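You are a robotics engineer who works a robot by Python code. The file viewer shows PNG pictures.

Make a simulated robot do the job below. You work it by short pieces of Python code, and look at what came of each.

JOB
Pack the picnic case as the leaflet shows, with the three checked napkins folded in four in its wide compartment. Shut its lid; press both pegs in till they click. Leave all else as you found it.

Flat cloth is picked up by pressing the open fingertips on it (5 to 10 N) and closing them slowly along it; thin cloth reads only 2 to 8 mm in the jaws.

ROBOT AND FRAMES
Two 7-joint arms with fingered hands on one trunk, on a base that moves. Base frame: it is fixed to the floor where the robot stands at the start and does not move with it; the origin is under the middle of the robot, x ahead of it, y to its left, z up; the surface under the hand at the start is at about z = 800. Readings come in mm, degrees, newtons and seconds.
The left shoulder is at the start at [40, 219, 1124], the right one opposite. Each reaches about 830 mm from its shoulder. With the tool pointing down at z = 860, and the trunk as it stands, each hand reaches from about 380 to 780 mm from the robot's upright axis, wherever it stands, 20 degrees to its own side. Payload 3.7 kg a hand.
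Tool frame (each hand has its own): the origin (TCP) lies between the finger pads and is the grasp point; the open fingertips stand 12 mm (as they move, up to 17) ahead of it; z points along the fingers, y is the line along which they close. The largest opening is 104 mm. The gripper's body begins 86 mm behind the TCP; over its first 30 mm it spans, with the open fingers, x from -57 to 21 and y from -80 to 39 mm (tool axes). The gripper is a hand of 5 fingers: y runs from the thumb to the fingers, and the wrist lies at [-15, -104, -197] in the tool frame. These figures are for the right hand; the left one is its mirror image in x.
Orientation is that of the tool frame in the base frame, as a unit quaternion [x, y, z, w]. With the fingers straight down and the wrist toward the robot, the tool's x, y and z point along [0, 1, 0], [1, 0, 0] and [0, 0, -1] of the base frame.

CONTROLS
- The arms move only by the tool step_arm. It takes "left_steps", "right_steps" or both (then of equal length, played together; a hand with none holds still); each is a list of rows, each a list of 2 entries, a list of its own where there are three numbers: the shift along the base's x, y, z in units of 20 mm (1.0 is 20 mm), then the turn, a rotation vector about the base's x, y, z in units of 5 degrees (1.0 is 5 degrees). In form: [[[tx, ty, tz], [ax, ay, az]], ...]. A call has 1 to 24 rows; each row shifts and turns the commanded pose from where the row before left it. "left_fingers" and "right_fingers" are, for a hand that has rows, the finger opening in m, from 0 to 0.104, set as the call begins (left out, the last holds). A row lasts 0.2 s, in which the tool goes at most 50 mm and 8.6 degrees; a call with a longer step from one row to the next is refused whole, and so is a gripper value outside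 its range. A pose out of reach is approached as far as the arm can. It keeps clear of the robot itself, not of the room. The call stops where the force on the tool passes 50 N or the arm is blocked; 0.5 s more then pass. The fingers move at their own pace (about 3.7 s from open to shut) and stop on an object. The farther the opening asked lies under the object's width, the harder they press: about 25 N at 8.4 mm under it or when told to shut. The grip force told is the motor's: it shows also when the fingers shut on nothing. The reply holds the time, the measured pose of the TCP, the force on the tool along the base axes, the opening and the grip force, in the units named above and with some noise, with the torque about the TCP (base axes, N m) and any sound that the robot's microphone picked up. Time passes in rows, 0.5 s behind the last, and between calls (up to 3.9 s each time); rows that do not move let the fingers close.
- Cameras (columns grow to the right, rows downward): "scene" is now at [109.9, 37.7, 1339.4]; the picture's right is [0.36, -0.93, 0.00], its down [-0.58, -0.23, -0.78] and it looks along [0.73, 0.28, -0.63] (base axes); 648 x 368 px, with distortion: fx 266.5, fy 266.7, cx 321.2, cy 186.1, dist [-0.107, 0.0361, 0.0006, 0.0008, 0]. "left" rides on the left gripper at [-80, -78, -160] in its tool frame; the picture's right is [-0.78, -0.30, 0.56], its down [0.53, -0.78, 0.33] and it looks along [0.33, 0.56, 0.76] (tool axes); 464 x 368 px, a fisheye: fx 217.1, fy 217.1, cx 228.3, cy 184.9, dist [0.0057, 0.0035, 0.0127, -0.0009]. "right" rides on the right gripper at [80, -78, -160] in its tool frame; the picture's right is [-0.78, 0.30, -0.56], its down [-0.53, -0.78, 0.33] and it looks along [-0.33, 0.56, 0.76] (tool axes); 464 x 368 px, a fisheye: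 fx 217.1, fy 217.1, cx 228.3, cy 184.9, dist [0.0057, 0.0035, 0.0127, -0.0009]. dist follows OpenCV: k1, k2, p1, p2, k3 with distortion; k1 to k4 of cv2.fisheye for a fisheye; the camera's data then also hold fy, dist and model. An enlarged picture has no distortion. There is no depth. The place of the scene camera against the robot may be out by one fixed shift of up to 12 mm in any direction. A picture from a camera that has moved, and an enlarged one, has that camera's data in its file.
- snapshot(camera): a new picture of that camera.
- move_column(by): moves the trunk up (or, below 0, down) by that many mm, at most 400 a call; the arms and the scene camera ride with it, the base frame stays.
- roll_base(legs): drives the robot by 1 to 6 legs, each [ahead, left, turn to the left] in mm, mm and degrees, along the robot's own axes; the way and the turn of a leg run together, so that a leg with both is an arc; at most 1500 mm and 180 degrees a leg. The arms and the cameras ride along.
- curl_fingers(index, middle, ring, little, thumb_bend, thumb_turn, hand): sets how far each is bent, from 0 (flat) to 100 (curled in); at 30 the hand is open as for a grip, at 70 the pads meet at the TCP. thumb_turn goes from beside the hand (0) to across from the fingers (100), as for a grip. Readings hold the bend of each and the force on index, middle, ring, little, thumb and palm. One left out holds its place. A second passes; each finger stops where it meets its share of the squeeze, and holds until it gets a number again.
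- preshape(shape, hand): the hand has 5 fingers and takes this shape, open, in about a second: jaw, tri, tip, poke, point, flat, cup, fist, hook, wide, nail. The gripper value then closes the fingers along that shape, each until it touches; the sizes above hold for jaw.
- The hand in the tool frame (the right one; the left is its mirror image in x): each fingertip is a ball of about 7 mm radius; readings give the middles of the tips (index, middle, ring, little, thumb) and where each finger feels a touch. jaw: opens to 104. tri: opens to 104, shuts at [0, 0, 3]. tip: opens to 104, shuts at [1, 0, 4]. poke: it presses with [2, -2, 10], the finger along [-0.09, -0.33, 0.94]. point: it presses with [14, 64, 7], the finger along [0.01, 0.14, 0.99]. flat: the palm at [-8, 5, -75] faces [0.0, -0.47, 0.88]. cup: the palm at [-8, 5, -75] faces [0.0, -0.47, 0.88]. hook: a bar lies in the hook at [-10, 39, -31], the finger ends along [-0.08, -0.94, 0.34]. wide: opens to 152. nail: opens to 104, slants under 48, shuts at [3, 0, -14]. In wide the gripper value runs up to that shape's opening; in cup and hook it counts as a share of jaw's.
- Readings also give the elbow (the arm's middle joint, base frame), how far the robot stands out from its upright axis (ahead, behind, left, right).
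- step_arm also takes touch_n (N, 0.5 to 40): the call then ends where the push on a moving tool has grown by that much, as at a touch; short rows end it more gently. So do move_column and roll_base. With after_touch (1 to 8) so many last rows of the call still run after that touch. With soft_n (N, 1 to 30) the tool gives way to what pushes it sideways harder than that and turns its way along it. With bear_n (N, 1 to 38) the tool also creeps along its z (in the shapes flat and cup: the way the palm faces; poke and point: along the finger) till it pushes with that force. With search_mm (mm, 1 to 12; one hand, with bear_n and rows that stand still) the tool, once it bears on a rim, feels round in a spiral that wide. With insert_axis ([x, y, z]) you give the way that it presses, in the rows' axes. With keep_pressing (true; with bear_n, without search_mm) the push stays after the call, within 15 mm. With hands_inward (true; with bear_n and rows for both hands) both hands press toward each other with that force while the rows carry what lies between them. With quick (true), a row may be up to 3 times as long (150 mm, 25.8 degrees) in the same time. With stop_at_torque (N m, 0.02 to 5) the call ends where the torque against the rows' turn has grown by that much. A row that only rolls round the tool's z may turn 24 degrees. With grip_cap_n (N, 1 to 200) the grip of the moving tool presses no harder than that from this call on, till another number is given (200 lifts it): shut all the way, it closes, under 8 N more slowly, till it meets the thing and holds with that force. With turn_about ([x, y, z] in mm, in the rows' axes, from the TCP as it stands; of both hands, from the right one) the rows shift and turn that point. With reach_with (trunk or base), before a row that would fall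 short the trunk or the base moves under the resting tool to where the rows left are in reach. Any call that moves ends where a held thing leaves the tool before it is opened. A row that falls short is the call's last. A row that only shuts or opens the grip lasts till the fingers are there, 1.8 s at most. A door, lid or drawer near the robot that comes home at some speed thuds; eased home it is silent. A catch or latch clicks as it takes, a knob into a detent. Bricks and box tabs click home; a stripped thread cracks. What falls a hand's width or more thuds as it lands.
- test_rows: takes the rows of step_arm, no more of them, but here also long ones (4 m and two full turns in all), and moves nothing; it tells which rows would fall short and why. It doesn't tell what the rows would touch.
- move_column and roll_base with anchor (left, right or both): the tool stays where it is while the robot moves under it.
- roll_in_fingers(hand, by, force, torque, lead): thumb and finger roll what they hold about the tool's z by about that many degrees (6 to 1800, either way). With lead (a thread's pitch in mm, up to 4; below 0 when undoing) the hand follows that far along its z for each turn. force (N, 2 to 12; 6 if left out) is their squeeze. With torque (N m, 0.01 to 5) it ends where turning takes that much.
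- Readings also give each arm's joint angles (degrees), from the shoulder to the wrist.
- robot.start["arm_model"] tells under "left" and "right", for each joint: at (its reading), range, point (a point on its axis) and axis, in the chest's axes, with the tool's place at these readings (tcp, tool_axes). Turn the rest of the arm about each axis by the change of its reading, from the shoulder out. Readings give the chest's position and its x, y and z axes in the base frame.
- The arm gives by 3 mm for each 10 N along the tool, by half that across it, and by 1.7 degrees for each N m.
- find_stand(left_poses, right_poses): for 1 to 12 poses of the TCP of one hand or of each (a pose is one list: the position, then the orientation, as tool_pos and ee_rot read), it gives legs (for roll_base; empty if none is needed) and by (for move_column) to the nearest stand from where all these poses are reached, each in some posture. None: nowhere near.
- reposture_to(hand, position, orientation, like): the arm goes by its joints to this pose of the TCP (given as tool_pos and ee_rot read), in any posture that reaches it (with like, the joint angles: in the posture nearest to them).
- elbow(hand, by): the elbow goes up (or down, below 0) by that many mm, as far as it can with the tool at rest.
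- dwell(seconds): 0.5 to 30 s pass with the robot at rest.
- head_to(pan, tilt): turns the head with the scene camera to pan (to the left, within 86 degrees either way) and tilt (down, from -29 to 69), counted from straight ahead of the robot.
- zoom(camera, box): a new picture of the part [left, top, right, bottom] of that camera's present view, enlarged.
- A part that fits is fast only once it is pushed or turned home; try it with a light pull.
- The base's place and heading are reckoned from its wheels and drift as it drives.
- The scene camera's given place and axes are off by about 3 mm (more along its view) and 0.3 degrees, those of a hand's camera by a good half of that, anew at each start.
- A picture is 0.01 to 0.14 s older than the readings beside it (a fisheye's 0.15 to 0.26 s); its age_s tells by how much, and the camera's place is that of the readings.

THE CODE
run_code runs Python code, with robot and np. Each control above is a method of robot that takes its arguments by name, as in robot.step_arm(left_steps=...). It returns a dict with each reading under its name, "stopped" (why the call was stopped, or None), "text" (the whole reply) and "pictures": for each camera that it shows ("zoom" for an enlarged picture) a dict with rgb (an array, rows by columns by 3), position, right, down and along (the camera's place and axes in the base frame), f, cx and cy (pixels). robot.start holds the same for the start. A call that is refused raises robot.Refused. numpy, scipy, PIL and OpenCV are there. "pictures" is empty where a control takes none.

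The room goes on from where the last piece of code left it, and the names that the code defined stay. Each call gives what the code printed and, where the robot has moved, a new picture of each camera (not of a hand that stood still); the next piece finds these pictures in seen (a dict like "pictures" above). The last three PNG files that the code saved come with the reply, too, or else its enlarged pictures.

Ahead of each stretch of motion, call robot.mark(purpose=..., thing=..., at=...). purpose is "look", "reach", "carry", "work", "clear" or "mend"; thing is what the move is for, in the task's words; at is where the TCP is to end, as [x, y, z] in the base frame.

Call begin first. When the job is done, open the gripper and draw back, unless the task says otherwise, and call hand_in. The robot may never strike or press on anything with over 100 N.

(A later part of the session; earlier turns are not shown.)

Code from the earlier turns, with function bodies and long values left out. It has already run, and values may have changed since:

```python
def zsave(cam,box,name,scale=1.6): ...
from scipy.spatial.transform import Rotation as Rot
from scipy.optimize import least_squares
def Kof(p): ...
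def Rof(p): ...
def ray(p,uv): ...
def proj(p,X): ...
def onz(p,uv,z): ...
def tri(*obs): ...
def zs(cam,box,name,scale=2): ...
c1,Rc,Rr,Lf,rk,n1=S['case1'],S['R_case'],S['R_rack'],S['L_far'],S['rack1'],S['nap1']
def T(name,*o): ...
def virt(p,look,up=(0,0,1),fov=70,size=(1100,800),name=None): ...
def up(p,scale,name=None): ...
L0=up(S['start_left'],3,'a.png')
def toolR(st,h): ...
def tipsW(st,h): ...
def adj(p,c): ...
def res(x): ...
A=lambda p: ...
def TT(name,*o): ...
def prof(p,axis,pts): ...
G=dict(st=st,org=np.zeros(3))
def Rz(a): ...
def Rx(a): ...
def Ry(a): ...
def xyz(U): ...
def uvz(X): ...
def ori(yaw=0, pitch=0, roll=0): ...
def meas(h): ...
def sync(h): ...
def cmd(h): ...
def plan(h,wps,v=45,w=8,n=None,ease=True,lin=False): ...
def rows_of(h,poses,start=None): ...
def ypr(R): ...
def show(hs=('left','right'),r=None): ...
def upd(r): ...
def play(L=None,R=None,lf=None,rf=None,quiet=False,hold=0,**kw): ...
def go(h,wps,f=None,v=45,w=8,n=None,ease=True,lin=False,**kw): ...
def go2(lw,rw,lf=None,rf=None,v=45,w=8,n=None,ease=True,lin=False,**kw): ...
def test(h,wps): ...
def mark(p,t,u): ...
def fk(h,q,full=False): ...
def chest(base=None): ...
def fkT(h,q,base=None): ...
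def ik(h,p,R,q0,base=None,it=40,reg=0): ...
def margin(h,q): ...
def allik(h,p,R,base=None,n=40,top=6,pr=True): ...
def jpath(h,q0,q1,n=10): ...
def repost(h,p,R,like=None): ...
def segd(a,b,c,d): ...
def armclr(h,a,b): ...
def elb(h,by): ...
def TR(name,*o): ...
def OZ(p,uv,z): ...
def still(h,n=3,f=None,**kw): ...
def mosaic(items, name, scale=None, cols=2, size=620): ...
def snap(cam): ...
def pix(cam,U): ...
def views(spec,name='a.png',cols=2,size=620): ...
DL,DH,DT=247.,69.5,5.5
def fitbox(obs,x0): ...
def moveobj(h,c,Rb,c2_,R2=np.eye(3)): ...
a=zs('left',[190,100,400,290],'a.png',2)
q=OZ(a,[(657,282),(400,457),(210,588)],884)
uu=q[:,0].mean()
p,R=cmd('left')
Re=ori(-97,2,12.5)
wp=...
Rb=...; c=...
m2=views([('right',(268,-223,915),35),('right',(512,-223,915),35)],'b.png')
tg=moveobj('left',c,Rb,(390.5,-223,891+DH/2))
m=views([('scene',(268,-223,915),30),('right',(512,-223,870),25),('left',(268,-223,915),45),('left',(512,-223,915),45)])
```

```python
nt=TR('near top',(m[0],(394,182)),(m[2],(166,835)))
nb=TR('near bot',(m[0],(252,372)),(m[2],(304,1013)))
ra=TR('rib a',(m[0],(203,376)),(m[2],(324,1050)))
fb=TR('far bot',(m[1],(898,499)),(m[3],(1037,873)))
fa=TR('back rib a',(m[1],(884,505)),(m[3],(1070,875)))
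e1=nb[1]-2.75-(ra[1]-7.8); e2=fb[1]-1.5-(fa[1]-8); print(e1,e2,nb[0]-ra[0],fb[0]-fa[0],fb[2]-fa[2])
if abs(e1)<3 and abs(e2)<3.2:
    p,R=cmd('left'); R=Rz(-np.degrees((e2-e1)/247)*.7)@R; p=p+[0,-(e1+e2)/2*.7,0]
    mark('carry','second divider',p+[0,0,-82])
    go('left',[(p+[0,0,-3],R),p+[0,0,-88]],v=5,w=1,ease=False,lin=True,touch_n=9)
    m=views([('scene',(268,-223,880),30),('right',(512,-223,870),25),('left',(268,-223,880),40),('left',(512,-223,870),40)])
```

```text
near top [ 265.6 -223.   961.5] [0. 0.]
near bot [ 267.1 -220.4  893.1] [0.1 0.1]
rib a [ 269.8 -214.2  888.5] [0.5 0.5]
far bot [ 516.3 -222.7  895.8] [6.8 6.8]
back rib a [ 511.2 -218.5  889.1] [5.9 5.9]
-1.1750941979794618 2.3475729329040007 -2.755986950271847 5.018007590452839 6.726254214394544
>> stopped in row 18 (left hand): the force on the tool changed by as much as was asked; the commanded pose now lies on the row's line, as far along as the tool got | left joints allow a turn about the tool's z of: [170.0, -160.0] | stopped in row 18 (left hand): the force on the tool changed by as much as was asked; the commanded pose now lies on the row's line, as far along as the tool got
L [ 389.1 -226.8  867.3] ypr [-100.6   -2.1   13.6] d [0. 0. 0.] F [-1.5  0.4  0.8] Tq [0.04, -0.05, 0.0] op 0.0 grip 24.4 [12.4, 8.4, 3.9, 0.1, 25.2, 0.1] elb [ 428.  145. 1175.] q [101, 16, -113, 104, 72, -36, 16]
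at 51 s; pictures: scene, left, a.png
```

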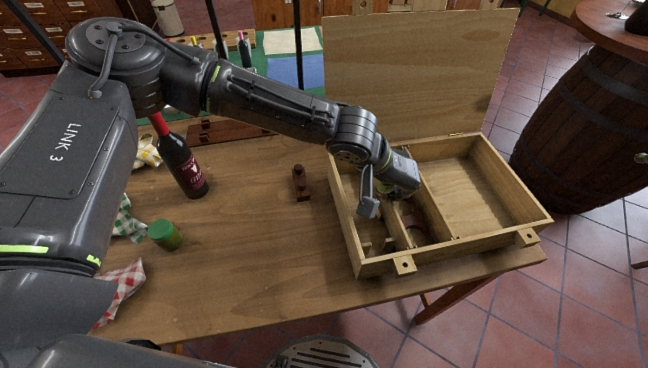

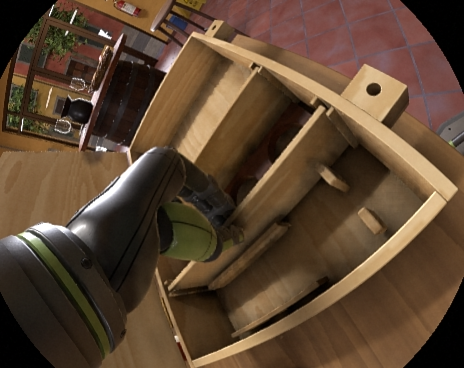

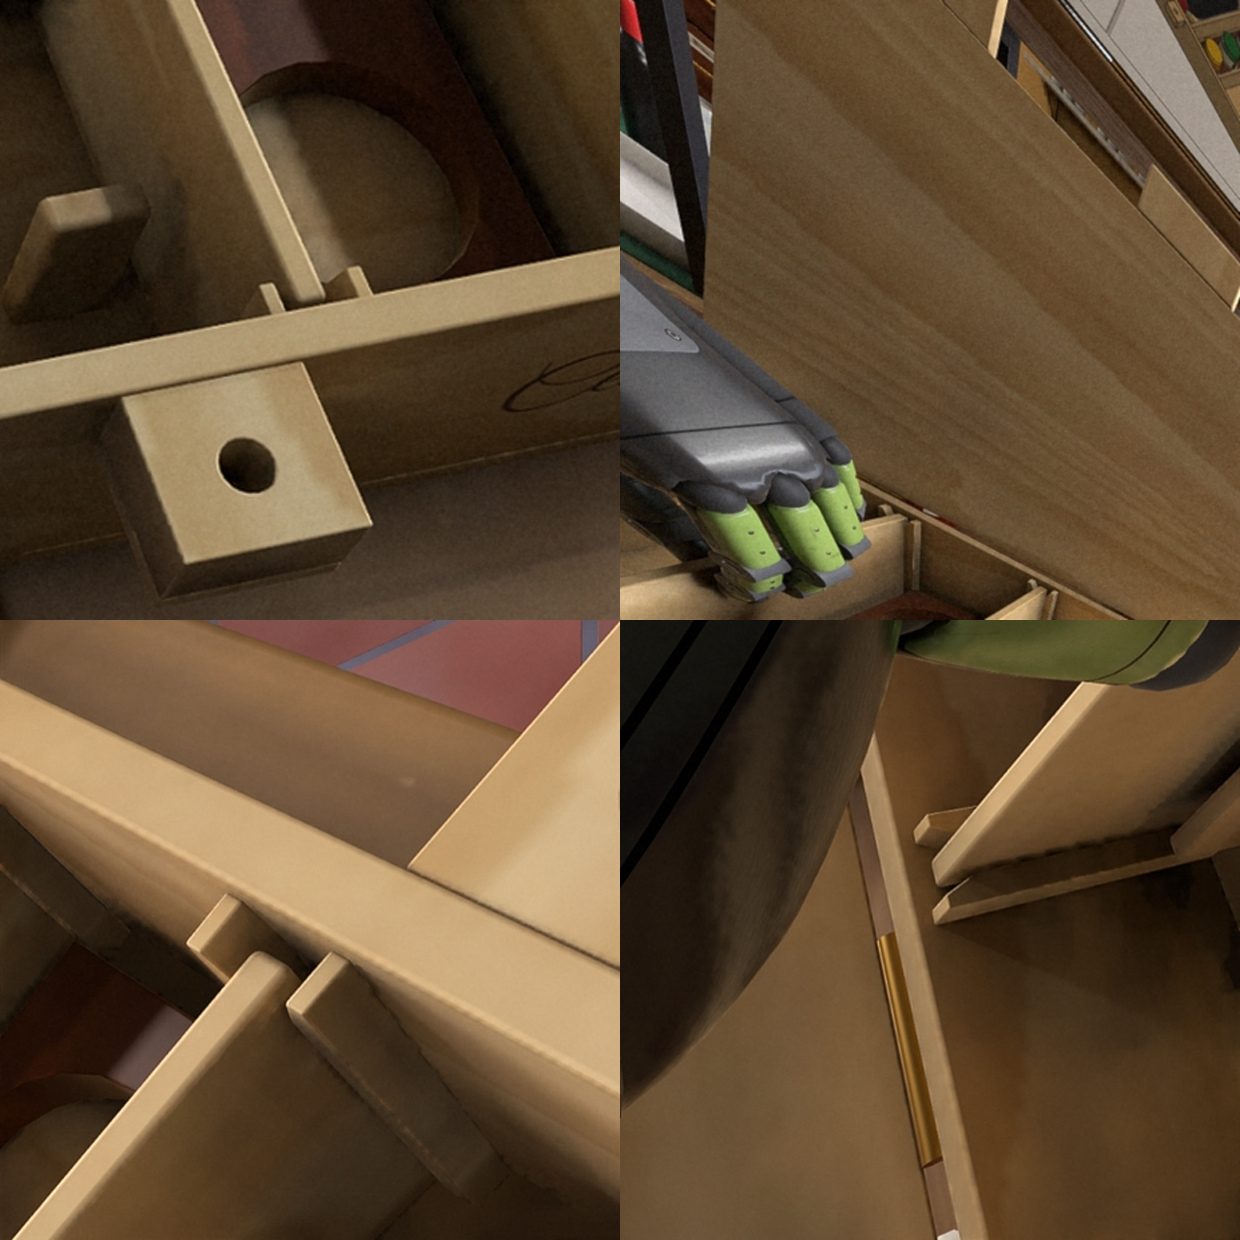

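```python
CT={'l':(np.array([-80,-78,-160.]),np.array([[-0.777,-0.30,0.555],[0.535,-0.776,0.333],[0.331,0.556,0.762]]).T)}
def toolcam(p,h='left'):
    # the picture with its camera expressed in the tool frame
    s0=robot.start; q0=s0['pictures'][h]; Rt=Rot.from_quat(s0[h+'_ee_rot']).as_matrix()
    q=dict(p); q['position']=Rt.T@(q0['position']-np.array(s0[h+'_tool_pos'])); q['right'],q['down'],q['along']=(Rt.T@Rof(q0)).T; return q
def onx(p,uv,x):
    v=ray(p,uv); return p['position']+v*(x-p['position'][0])/v[0]
for nm,p,pts in (('28',a,dict(PIP=(80,358),DIP=(137,412),TIP=(184,642))),('104',L0,dict(PIP=(622,490),DIP=(657,503),TIP=(750,837)))):
    q=toolcam(p)
    for k,uv in pts.items(): print(nm,k,[onx(q,uv,x).round().tolist() for x in ((-14,-17,-20) if k!='TIP' else (-8,-11,-14))])
f1=zs('left',[150,130,270,280],'a.png',2)
f2=zs('right',[0,0,120,120],'b.png',2)
```

```text
28 PIP [[-14.0, 41.0, -31.0], [-17.0, 35.0, -37.0], [-20.0, 30.0, -43.0]]
28 DIP [[-14.0, 32.0, -9.0], [-17.0, 27.0, -16.0], [-20.0, 22.0, -23.0]]
28 TIP [[-8.0, -33.0, -16.0], [-11.0, -34.0, -22.0], [-14.0, -36.0, -28.0]]
104 PIP [[-14.0, 46.0, -34.0], [-17.0, 41.0, -40.0], [-20.0, 35.0, -46.0]]
104 DIP [[-14.0, 52.0, -15.0], [-17.0, 46.0, -21.0], [-20.0, 40.0, -28.0]]
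104 TIP [[-8.0, -54.0, -18.0], [-11.0, -55.0, -24.0], [-14.0, -56.0, -30.0]]
at 51 s; pictures: a.png, b.png
```

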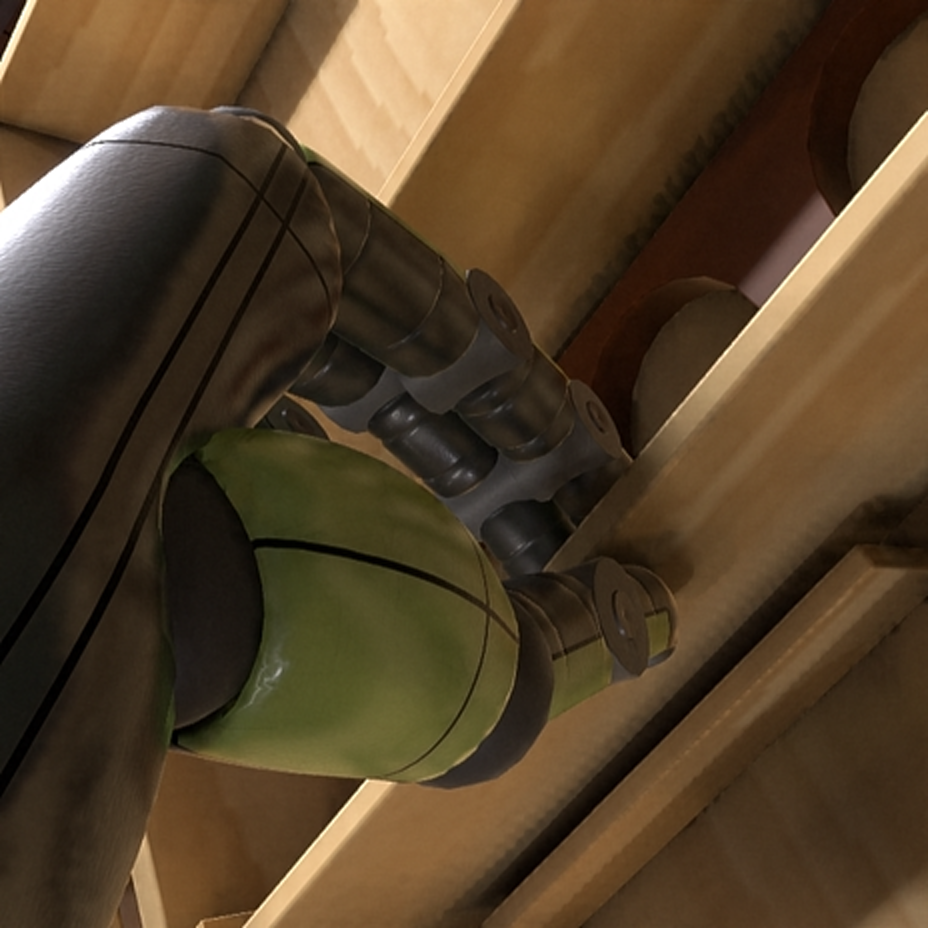

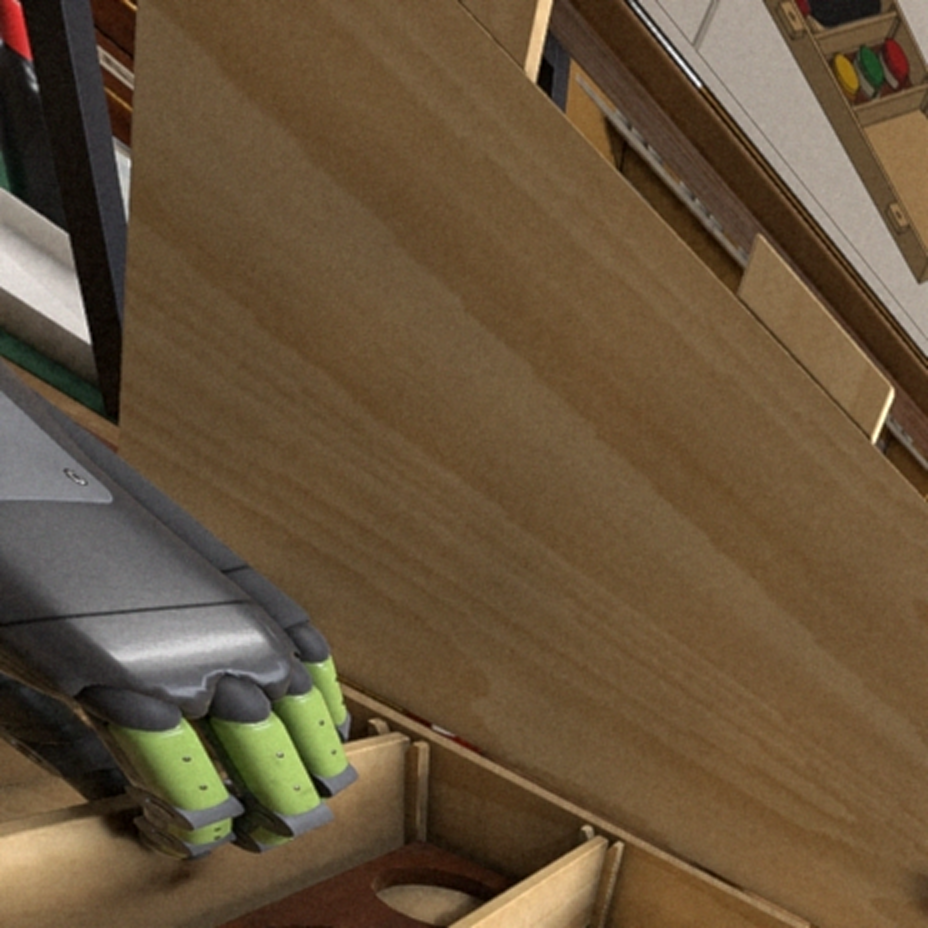

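```python
def shape(h,s):
    r=upd(robot.preshape(shape=s,hand=h)); print(G['st'][h+'_fingertips'],G['st'][h+'_opening']); return r
p,R=cmd('left')
mark('clear','second divider',p+[0,0,70])
still('left',2,f=28,quiet=True)
Rb_=ori(-50)
mark('reach','bottle',(546,200.6,1021))
go('left',[(p+[0,0,55],R),((410,-150,1010),ori(-85,0,5)),((490,60,1085),ori(-60)),((535,180,1088),Rb_)],f=60)
shape('left','tip')
a=zs('left',[150,110,350,310],'a.png',2); a['cam']='l'
b=zs('scene',[90,10,250,130],'b.png'); b['cam']='s'
```

```text
>> None | left joints allow a turn about the tool's z of: [170.0, -160.0]
>> None | left joints allow a turn about the tool's z of: [110.0, -170.0]
L [ 534.7  180.7 1087.3] ypr [-49.7  -0.2  -0.1] d [-0.3  0.7 -0.7] F [-0.  -0.1 -0.1] Tq [0.01, -0.01, 0.0] op 60.5 grip 0.1 [0.0, 0.0, 0.0, 0.0, 0.0, 0.0] elb [ 285.  455. 1165.] q [129, 80, -103, 105, 105, -76, -2]
[[-0.6, 56.9, 3.1], [9.1, -4.5, -43.0], [26.1, -6.4, -52.8], [36.0, -8.3, -57.0], [0.3, -59.2, 2.3]] 96.5
at 58 s; pictures: scene, left, a.png, b.png
```

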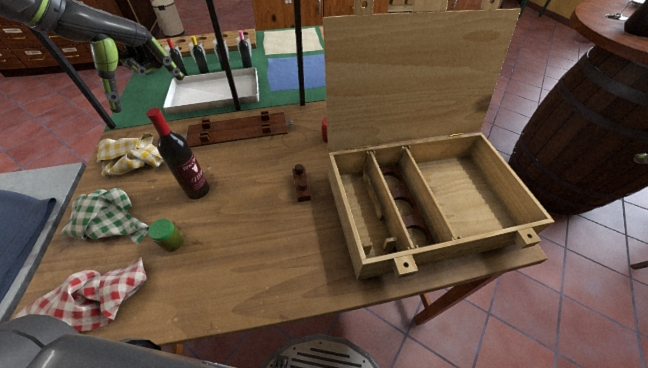

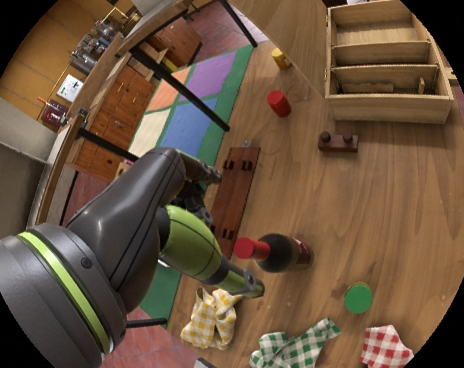

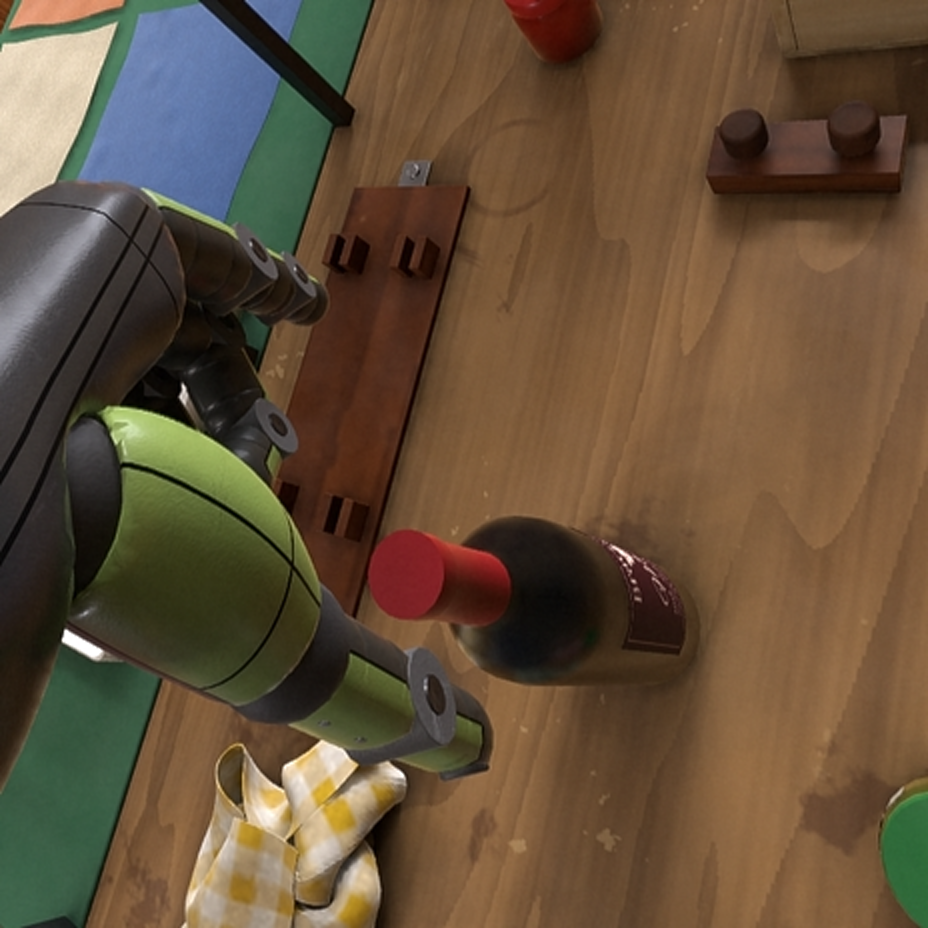

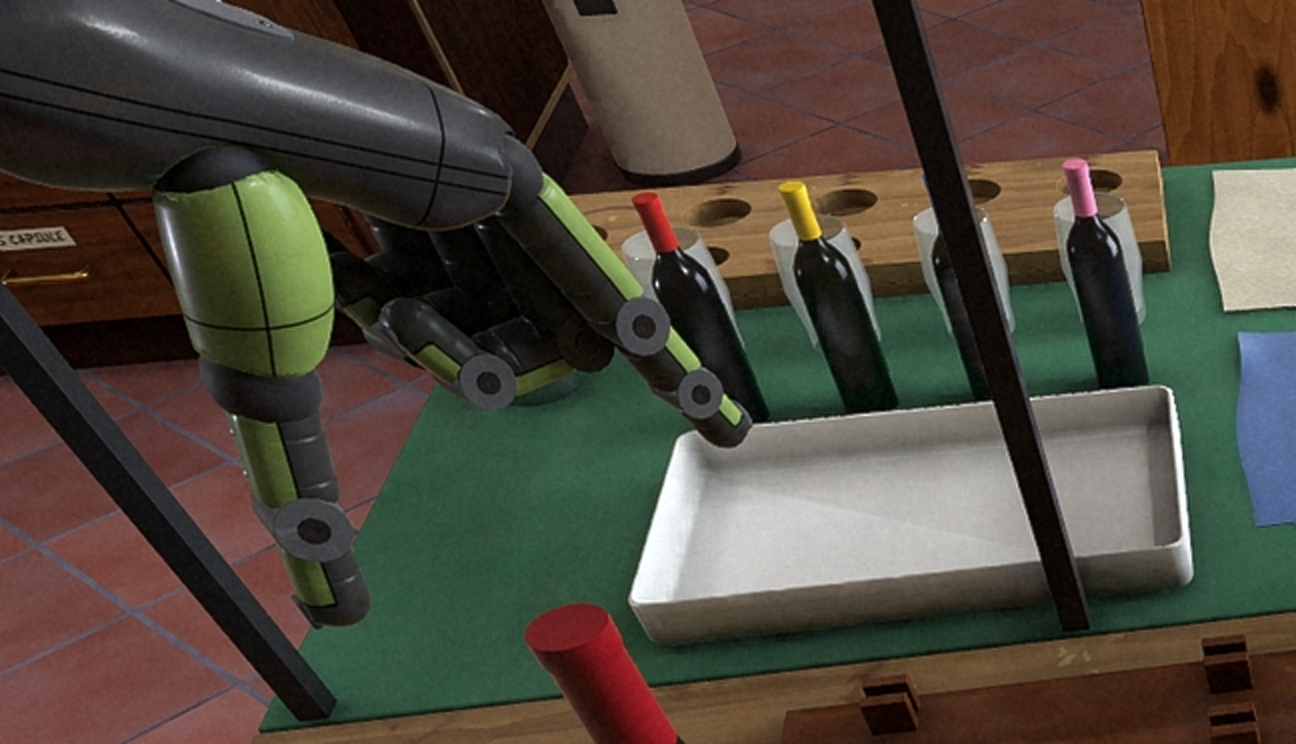

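```python
bt=TR('bottle top',(a,(407,575)),(b,(566,628)))
pT,RT_=meas('left')
for nm,ua,ub in (('mid DIP',(280,424),(488,383)),('idx DIP',(300,273),(701,395)),('idx PIP',(255,249),(643,326)),('thumb IP',(433,694),(311,531))):
    X=TR(nm,(a,ua),(b,ub)); print('   tool',RT_.T@(X-pT))
print(proj(A(b),tipsW(G['st'],'left'))[[0,4]],proj(a,tipsW(G['st'],'left'))[[0,4]])
print(OZ(a,(407,575),1039))
TR('peg far',(a,(743,128)),(rk,(940,483)));TR('screw',(a,(415,171)),(rk,(887,229)))
y1=zs('left',[250,35,310,125],'a.png',2); y1['cam']='l'
```

```text
bottle top [ 544.   200.1 1040.3] [0.3 0.3]
mid DIP [ 532.   175.8 1123.3] [0.7 0.7]
   tool [ -5.3   1.9 -36.1]
idx DIP [ 559.4  135.3 1101.6] [0.5 0.5]
   tool [-10.5  50.6 -14.6]
idx PIP [ 552.   139.2 1125.6] [0.7 0.7]
   tool [-13.6  42.8 -38.5]
thumb IP [ 491.8  215.2 1109.3] [1.6 1.6]
   tool [-10.5 -54.1 -21.9]
[[728.  431.5]
 [337.9 603.8]] [[306.6 302.3]
 [459.2 749.4]]
[ 544.6  200.4 1039. ]
peg far [529.9 -54.2 847.8] [0.7 0.7]
screw [754.7 -55.8 810.1] [0.5 0.5]
at 60 s; pictures: a.png
```

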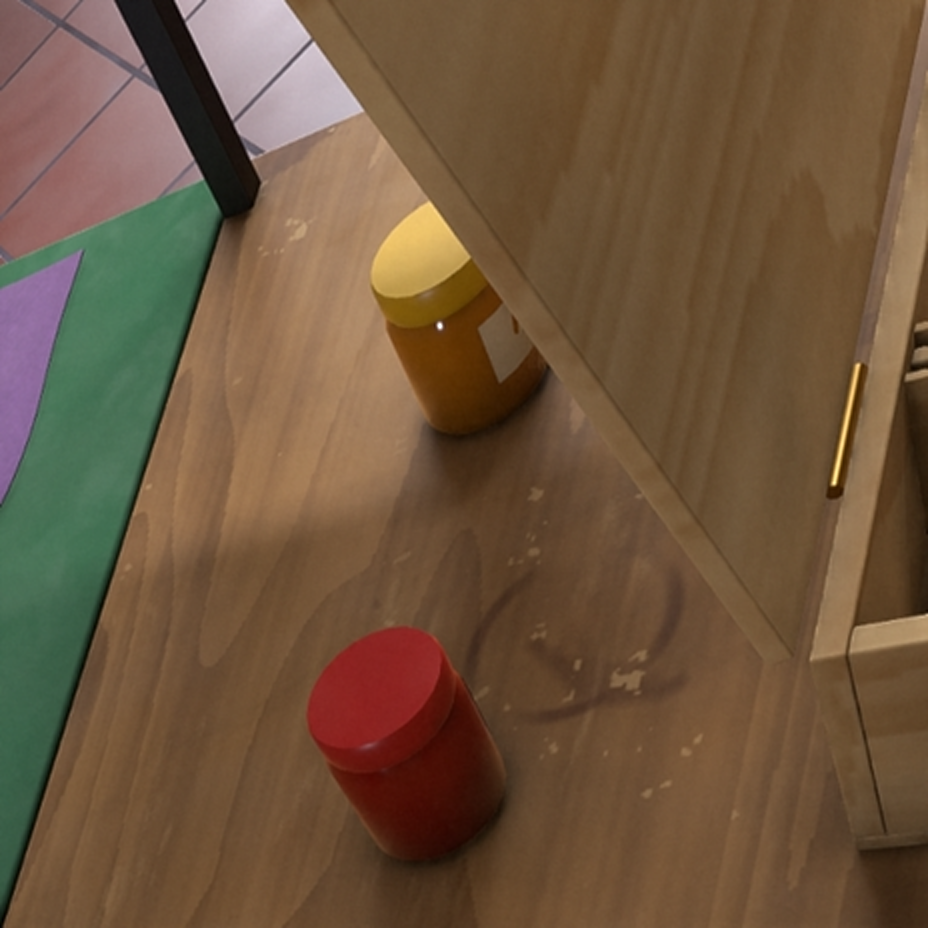

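```python
for z in (862,868): print(z,OZ(y1,[(377,690),(428,251)],z))
print(uvz(tri((y1,(377,690)),(A(Rr),(1062,942)),(A(Lf),(460,592)))[0]),uvz(tri((y1,(428,251)),(A(Lf),(609,357)))[0]))
go('left',[(543,198,1066),(544.3,200,1045),(544.3,200,1023.5)],f=44,v=12)
still('left',2,f=0); print(G['st']['left_fingertips'])
m=views([('scene',(544,200,1030),25),('left',(544,200,1030),45)])
```

```text
862 [[ 664.6 -162.1  862. ]
 [ 691.4 -354.1  862. ]]
868 [[ 660.9 -156.7  868. ]
 [ 687.3 -345.7  868. ]]
[ 659.4 -156.5  870.4] [ 671.  -317.6  888.5]
>> None | left joints allow a turn about the tool's z of: [150.0, -180.0]
L [ 543.7  200.8 1022.6] ypr [-49.7  -0.2  -0.1] d [-0.6  0.8 -0.9] F [-0.2 -0.1 -0.1] Tq [0.01, -0.03, 0.02] op 43.7 grip 0.1 [0.0, 0.0, 0.0, 0.0, 0.0, 0.0] elb [ 269.  468. 1141.] q [122, 86, -105, 107, 102, -69, -7]
>> None | left joints allow a turn about the tool's z of: [150.0, -180.0]
L [ 543.6  200.4 1023.1] ypr [-49.9  -0.1  -0.2] d [-0.7  0.4 -0.4] F [-0.4 -0.9 -0.1] Tq [0.0, -0.04, 0.0] op 19.4 grip 14.2 [14.0, 0.0, 0.1, 0.1, 13.5, 0.0] elb [ 269.  468. 1141.] q [122, 86, -105, 107, 102, -69, -7]
[[-0.5, 17.6, 3.4], [8.2, -3.5, -55.8], [23.5, -6.5, -62.8], [36.3, -7.7, -68.4], [-1.0, -16.3, 3.2]]
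at 66 s; pictures: scene, left, a.png
```

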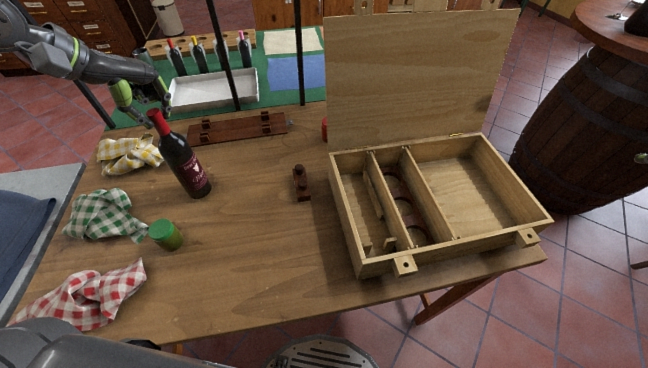

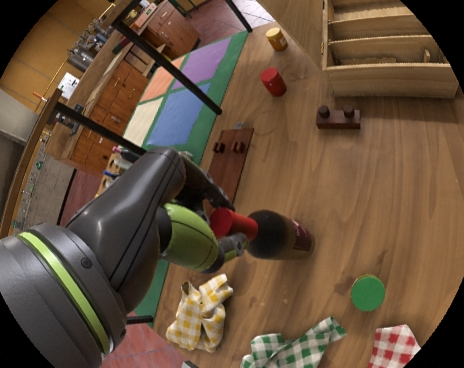

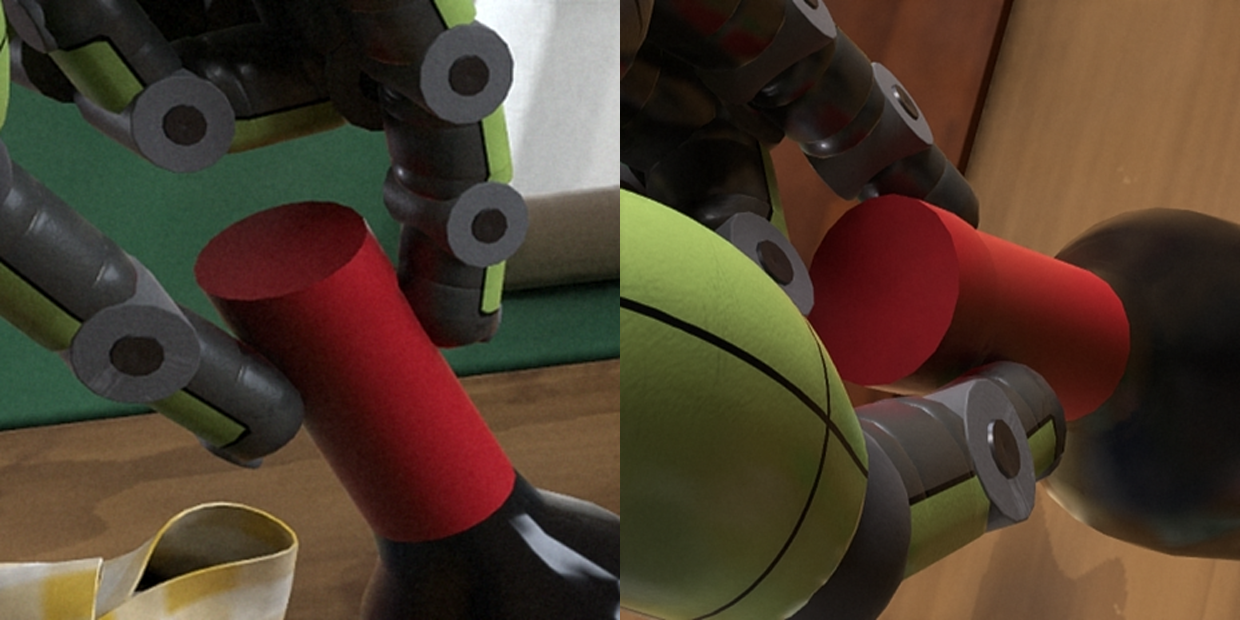

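```python
mark('carry','bottle',(480,-177,1031))
p,R=cmd('left')
go('left',[p+[0,0,16]],v=6,hold=2)
print(G['st']['left_fingertips'])
m=views([('scene',(544,200,1045),25),('left',(544,200,1045),45)])
```

```text
>> None | left joints allow a turn about the tool's z of: [130.0, -180.0]
L [ 544.3  201.  1038.4] ypr [-49.7  -0.2  -0.1] d [ 0.   1.  -1.1] F [ 0.1 -0.4 -7. ] Tq [0.02, -0.02, 0.01] op 17.3 grip 24.8 [22.4, 0.1, 0.0, 0.1, 22.3, 0.0] elb [ 272.  466. 1144.] q [123, 85, -103, 106, 103, -71, -7]
[[-0.5, 17.6, 3.4], [8.3, -2.6, -59.2], [25.4, -4.6, -65.8], [36.5, -6.0, -71.6], [-2.1, -16.3, 3.0]]
at 68 s; pictures: scene, left, a.png
```

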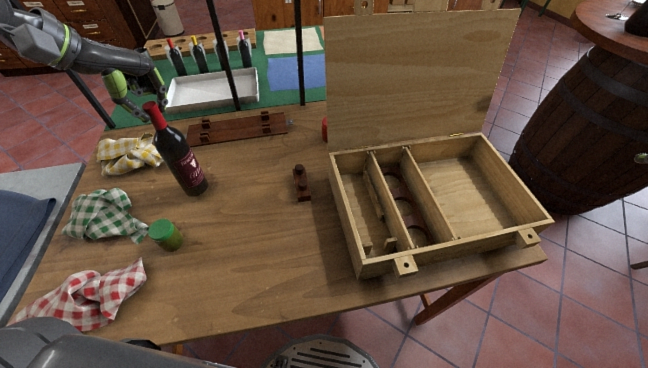

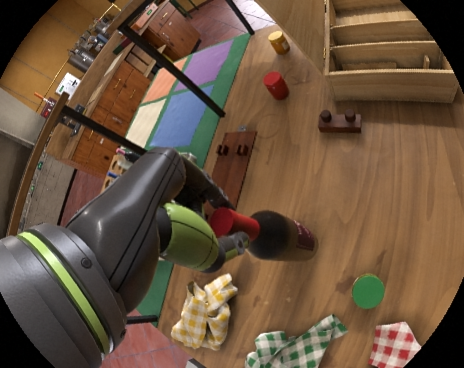

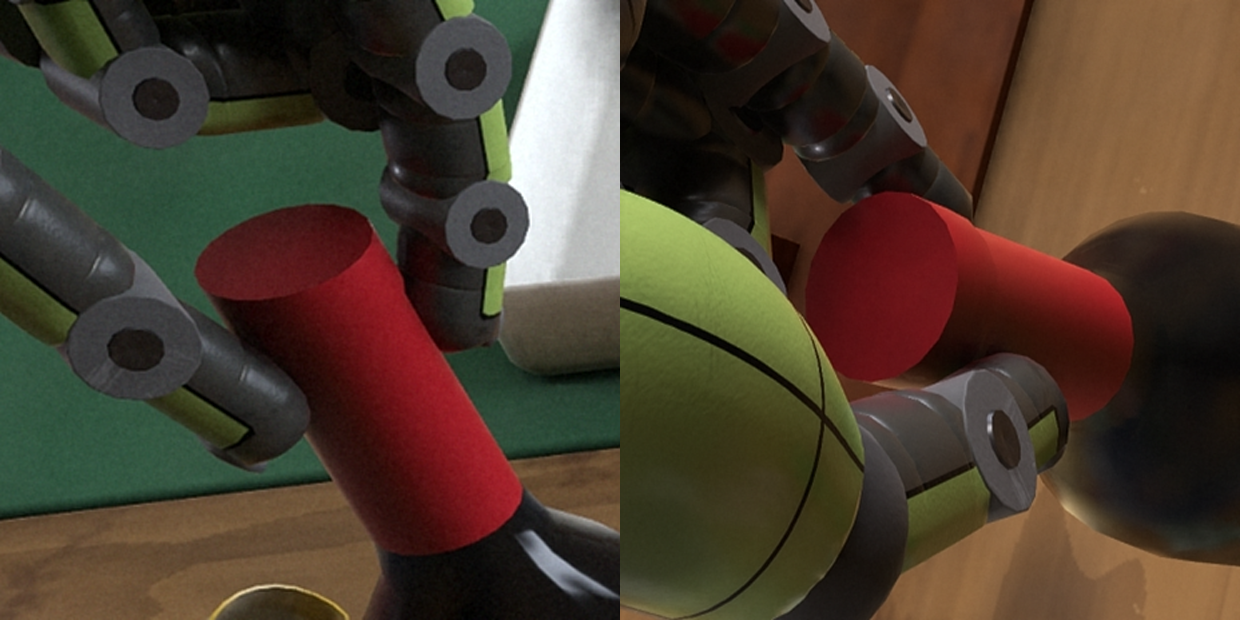

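```python
Rb_=ori(-90)
wp=[((542,190,1075),ori(-52)),((515,60,1122),ori(-72)),((485,-110,1128),ori(-88)),((477,-177,1115),Rb_),((477,-177,1064),Rb_)]
r=test('left',wp)
go('left',wp,v=26,w=5,hold=2)
print(G['st']['left_fingertips'])
m=views([('scene',(477,-177,860),30),('left',(477,-177,860),45),('scene',(477,-177,1030),35),('right',(477,-177,950),60)])
```

```text
left every row is in reach
left fingertips at the last pose, as now bent (base frame): [[514.0, -5.0, 1059.0], [514.0, 17.0, 1122.0], [530.0, 24.0, 1129.0], [540.0, 30.0, 1134.0], [500.0, 25.0, 1060.0]]
>> None | left joints allow a turn about the tool's z of: [80.0, -160.0]
L [ 476.6 -176.1 1062.4] ypr [-89.9  -0.1  -0.3] d [-0.4  0.9 -1.6] F [-0.1 -0.1 -7.3] Tq [-0.0, -0.03, 0.01] op 16.7 grip 24.8 [22.3, 0.0, 0.0, 0.0, 22.3, 0.1] elb [ 412.  213. 1239.] q [115, 28, -101, 86, 120, -57, -14]
[[-0.5, 17.6, 3.4], [8.3, -2.6, -59.2], [25.4, -4.6, -65.8], [36.5, -6.0, -71.6], [-0.5, -15.9, 2.6]]
at 73 s; pictures: scene, left, a.png
```

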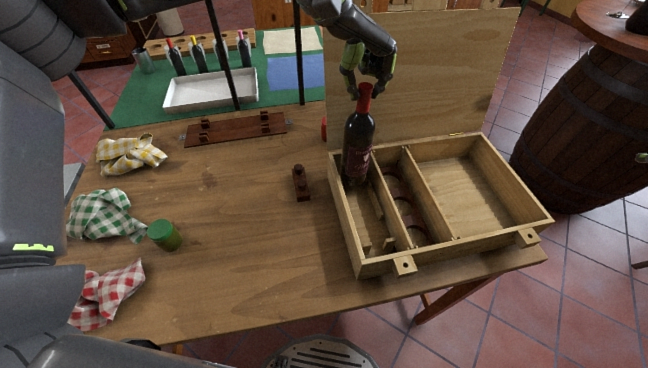

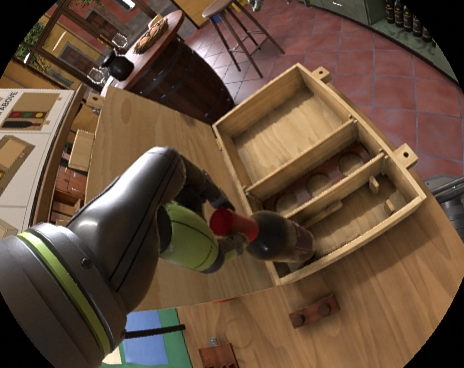

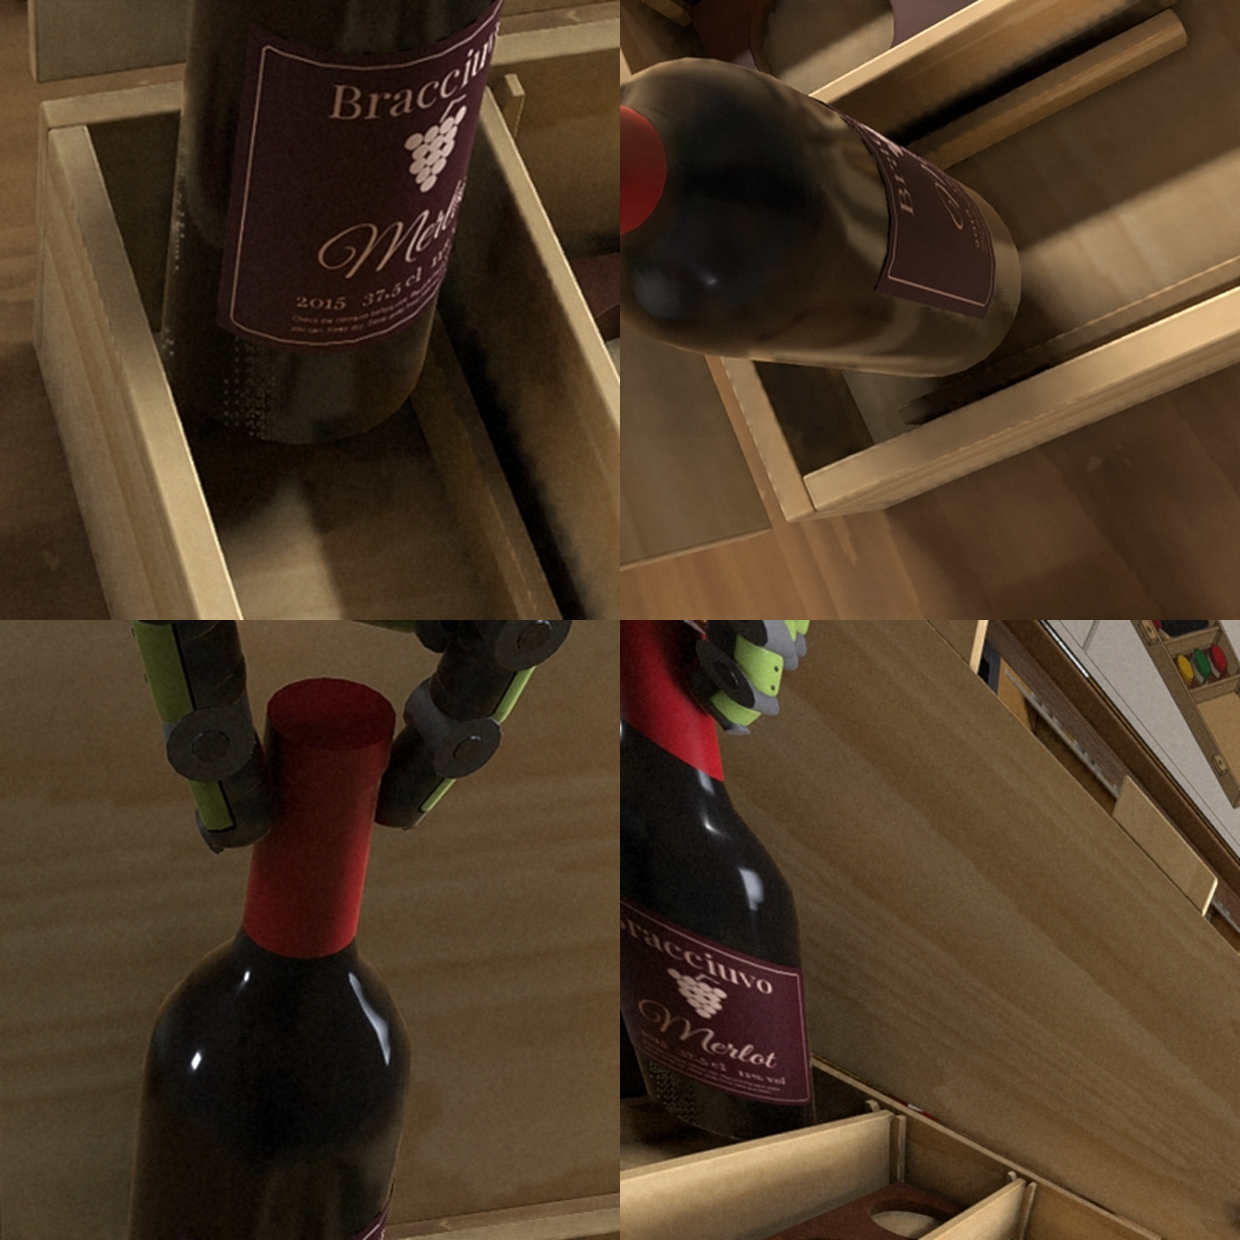

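```python
def circ(Pn,r=None):
    Pn=np.array(Pn)[:,:2]; f=lambda x:np.linalg.norm(Pn-x[:2],axis=1)-(r or x[2])
    s=least_squares(f,np.r_[Pn.mean(0)+[10,0],25]); return s.x,np.round(f(s.x),1)
print('scene',circ(OZ(m[0],[(180,405),(235,437),(300,443),(370,428),(412,395)],849),29))
print('hand',circ(OZ(m[1],[(990,205),(1016,245),(1021,285),(1003,335),(945,376)],849),29))
print('edges',OZ(m[0],[(163,335),(430,335)],866),OZ(m[0],[(163,335),(430,335)],866).mean(0))
print('rails',OZ(m[1],[(1180,45),(1000,152),(1235,263),(1030,355)],836))
print('rim',OZ(m[1],[(805,478),(1230,295),(1000,95)],888))
TR('top',(m[2],(331,714)),(m[1],(615,170)))
```

```text
scene (array([ 477.7, -172.2,   25. ]), array([ 1.1,  0.2, -1.2, -0.2,  1.2]))
hand (array([ 472.6, -176. ,   25. ]), array([ 0.1,  0.3, -0. , -0.5,  0.4]))
edges [[ 472.3 -141.5  866. ]
 [ 460.9 -198.2  866. ]] [ 466.6 -169.8  866. ]
rails [[ 376.6 -202.9  836. ]
 [ 435.6 -199.   836. ]
 [ 397.7 -145.4  836. ]
 [ 457.4 -145.1  836. ]]
rim [[ 516.1 -133.7  888. ]
 [ 402.5 -133.5  888. ]
 [ 422.8 -198.7  888. ]]
top [ 448.2 -156.6 1097.2] [6.9 6.9]
at 73 s; pictures: none, as the robot has not moved
```

```python
p,R=cmd('left')
go('left',[p+[3,-2.6,-6],p+[3,-2.6,-40]],v=3.5,ease=False,lin=True,touch_n=6)
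m=views([('scene',(477,-177,840),30),('left',(477,-177,840),45)])
```

```text
>> stopped in row 12 (left hand): the force on the tool changed by as much as was asked; the commanded pose now lies on the row's line, as far along as the tool got | left joints allow a turn about the tool's z of: [80.0, -170.0] | stopped in row 12 (left hand): the force on the tool changed by as much as was asked; the commanded pose now lies on the row's line, as far along as the tool got
L [ 479.5 -178.4 1028.4] ypr [-89.9   0.   -0.4] d [0. 0. 0.] F [-0.6 -0.3 -3.5] Tq [0.04, 0.01, 0.0] op 16.9 grip 25.0 [22.9, 0.0, 0.0, 0.0, 22.8, 0.0] elb [ 419.  211. 1221.] q [111, 28, -101, 87, 117, -54, -14]
at 76 s; pictures: scene, left, a.png
```

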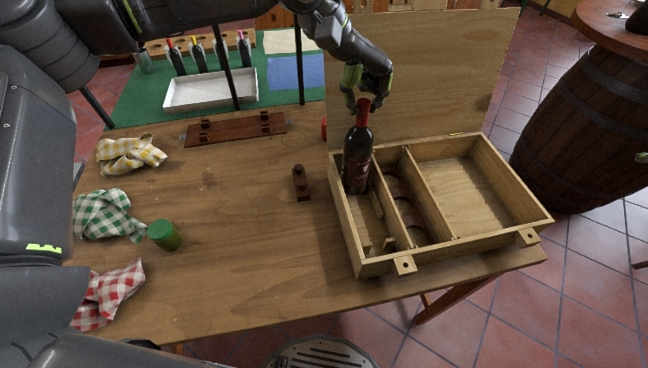

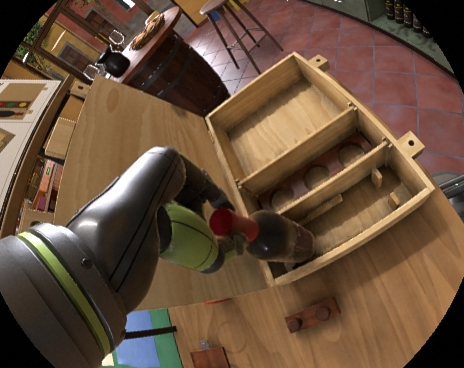

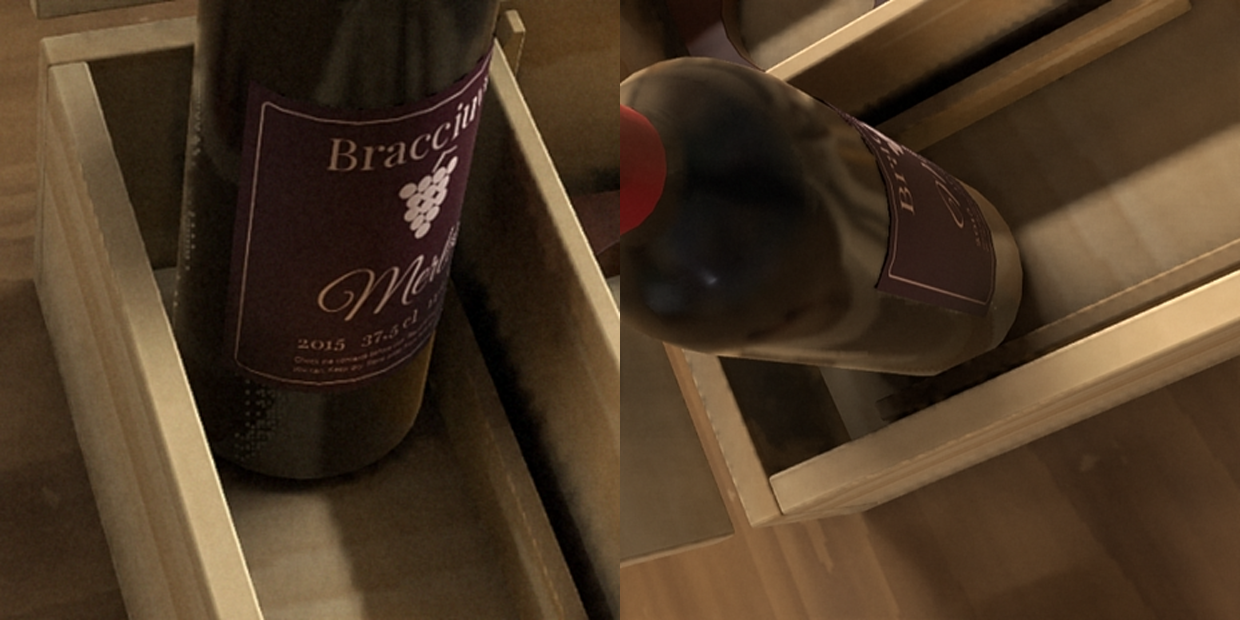

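```python
p0,R0b=cmd('left'); sB,rB=213.,28.5
up0=p0[0]-rB; zf=p0[2]-3.2-sB-0.7
def pinch(phi,upv,roll):
    f=np.radians(phi); R=ori(-90,0,roll); tip=np.array([upv-sB*np.cos(f)+rB*np.sin(f),p0[1],zf+sB*np.sin(f)+rB*np.cos(f)])
    return (tip-R@[0,0,3.2],R)
ps=[pinch(phi,up0+max(0,75-phi)*.05,min(10,(90-phi)*.5)) for phi in np.r_[88.5,86,np.arange(82.5,49,-3.6)]]
print([p[0].round().tolist() for p in ps])
mark('carry','bottle',(298,-178,870))
play(L=ps,touch_n=16)
print(G['st']['left_fingertips'])
m=views([('scene',(460,-177,850),40),('left',(460,-177,850),60)])
```

```text
[[474.0, -178.0, 1028.0], [464.0, -178.0, 1029.0], [451.0, -178.0, 1030.0], [438.0, -178.0, 1029.0], [424.0, -178.0, 1028.0], [411.0, -178.0, 1026.0], [398.0, -178.0, 1023.0], [385.0, -178.0, 1019.0], [372.0, -178.0, 1015.0], [360.0, -178.0, 1009.0], [348.0, -178.0, 1003.0], [337.0, -178.0, 996.0]]
>> None | left joints allow a turn about the tool's z of: [190.0, -150.0]
L [ 334.  -178.   999.5] ypr [-90.    0.1  10.1] d [-2.9  0.4  3.2] F [-3.3  0.1  4.6] Tq [0.01, -0.1, 0.01] op 17.3 grip 25.3 [24.1, 0.1, 0.0, 0.0, 24.3, 0.0] elb [ 387.  198. 1290.] q [126, 23, -111, 121, 86, -40, 34]
[[-0.4, 16.1, 4.2], [8.3, -2.6, -59.2], [25.4, -4.6, -65.8], [36.5, -6.0, -71.6], [-1.0, -16.8, 2.9]]
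at 83 s; pictures: scene, left, a.png
```

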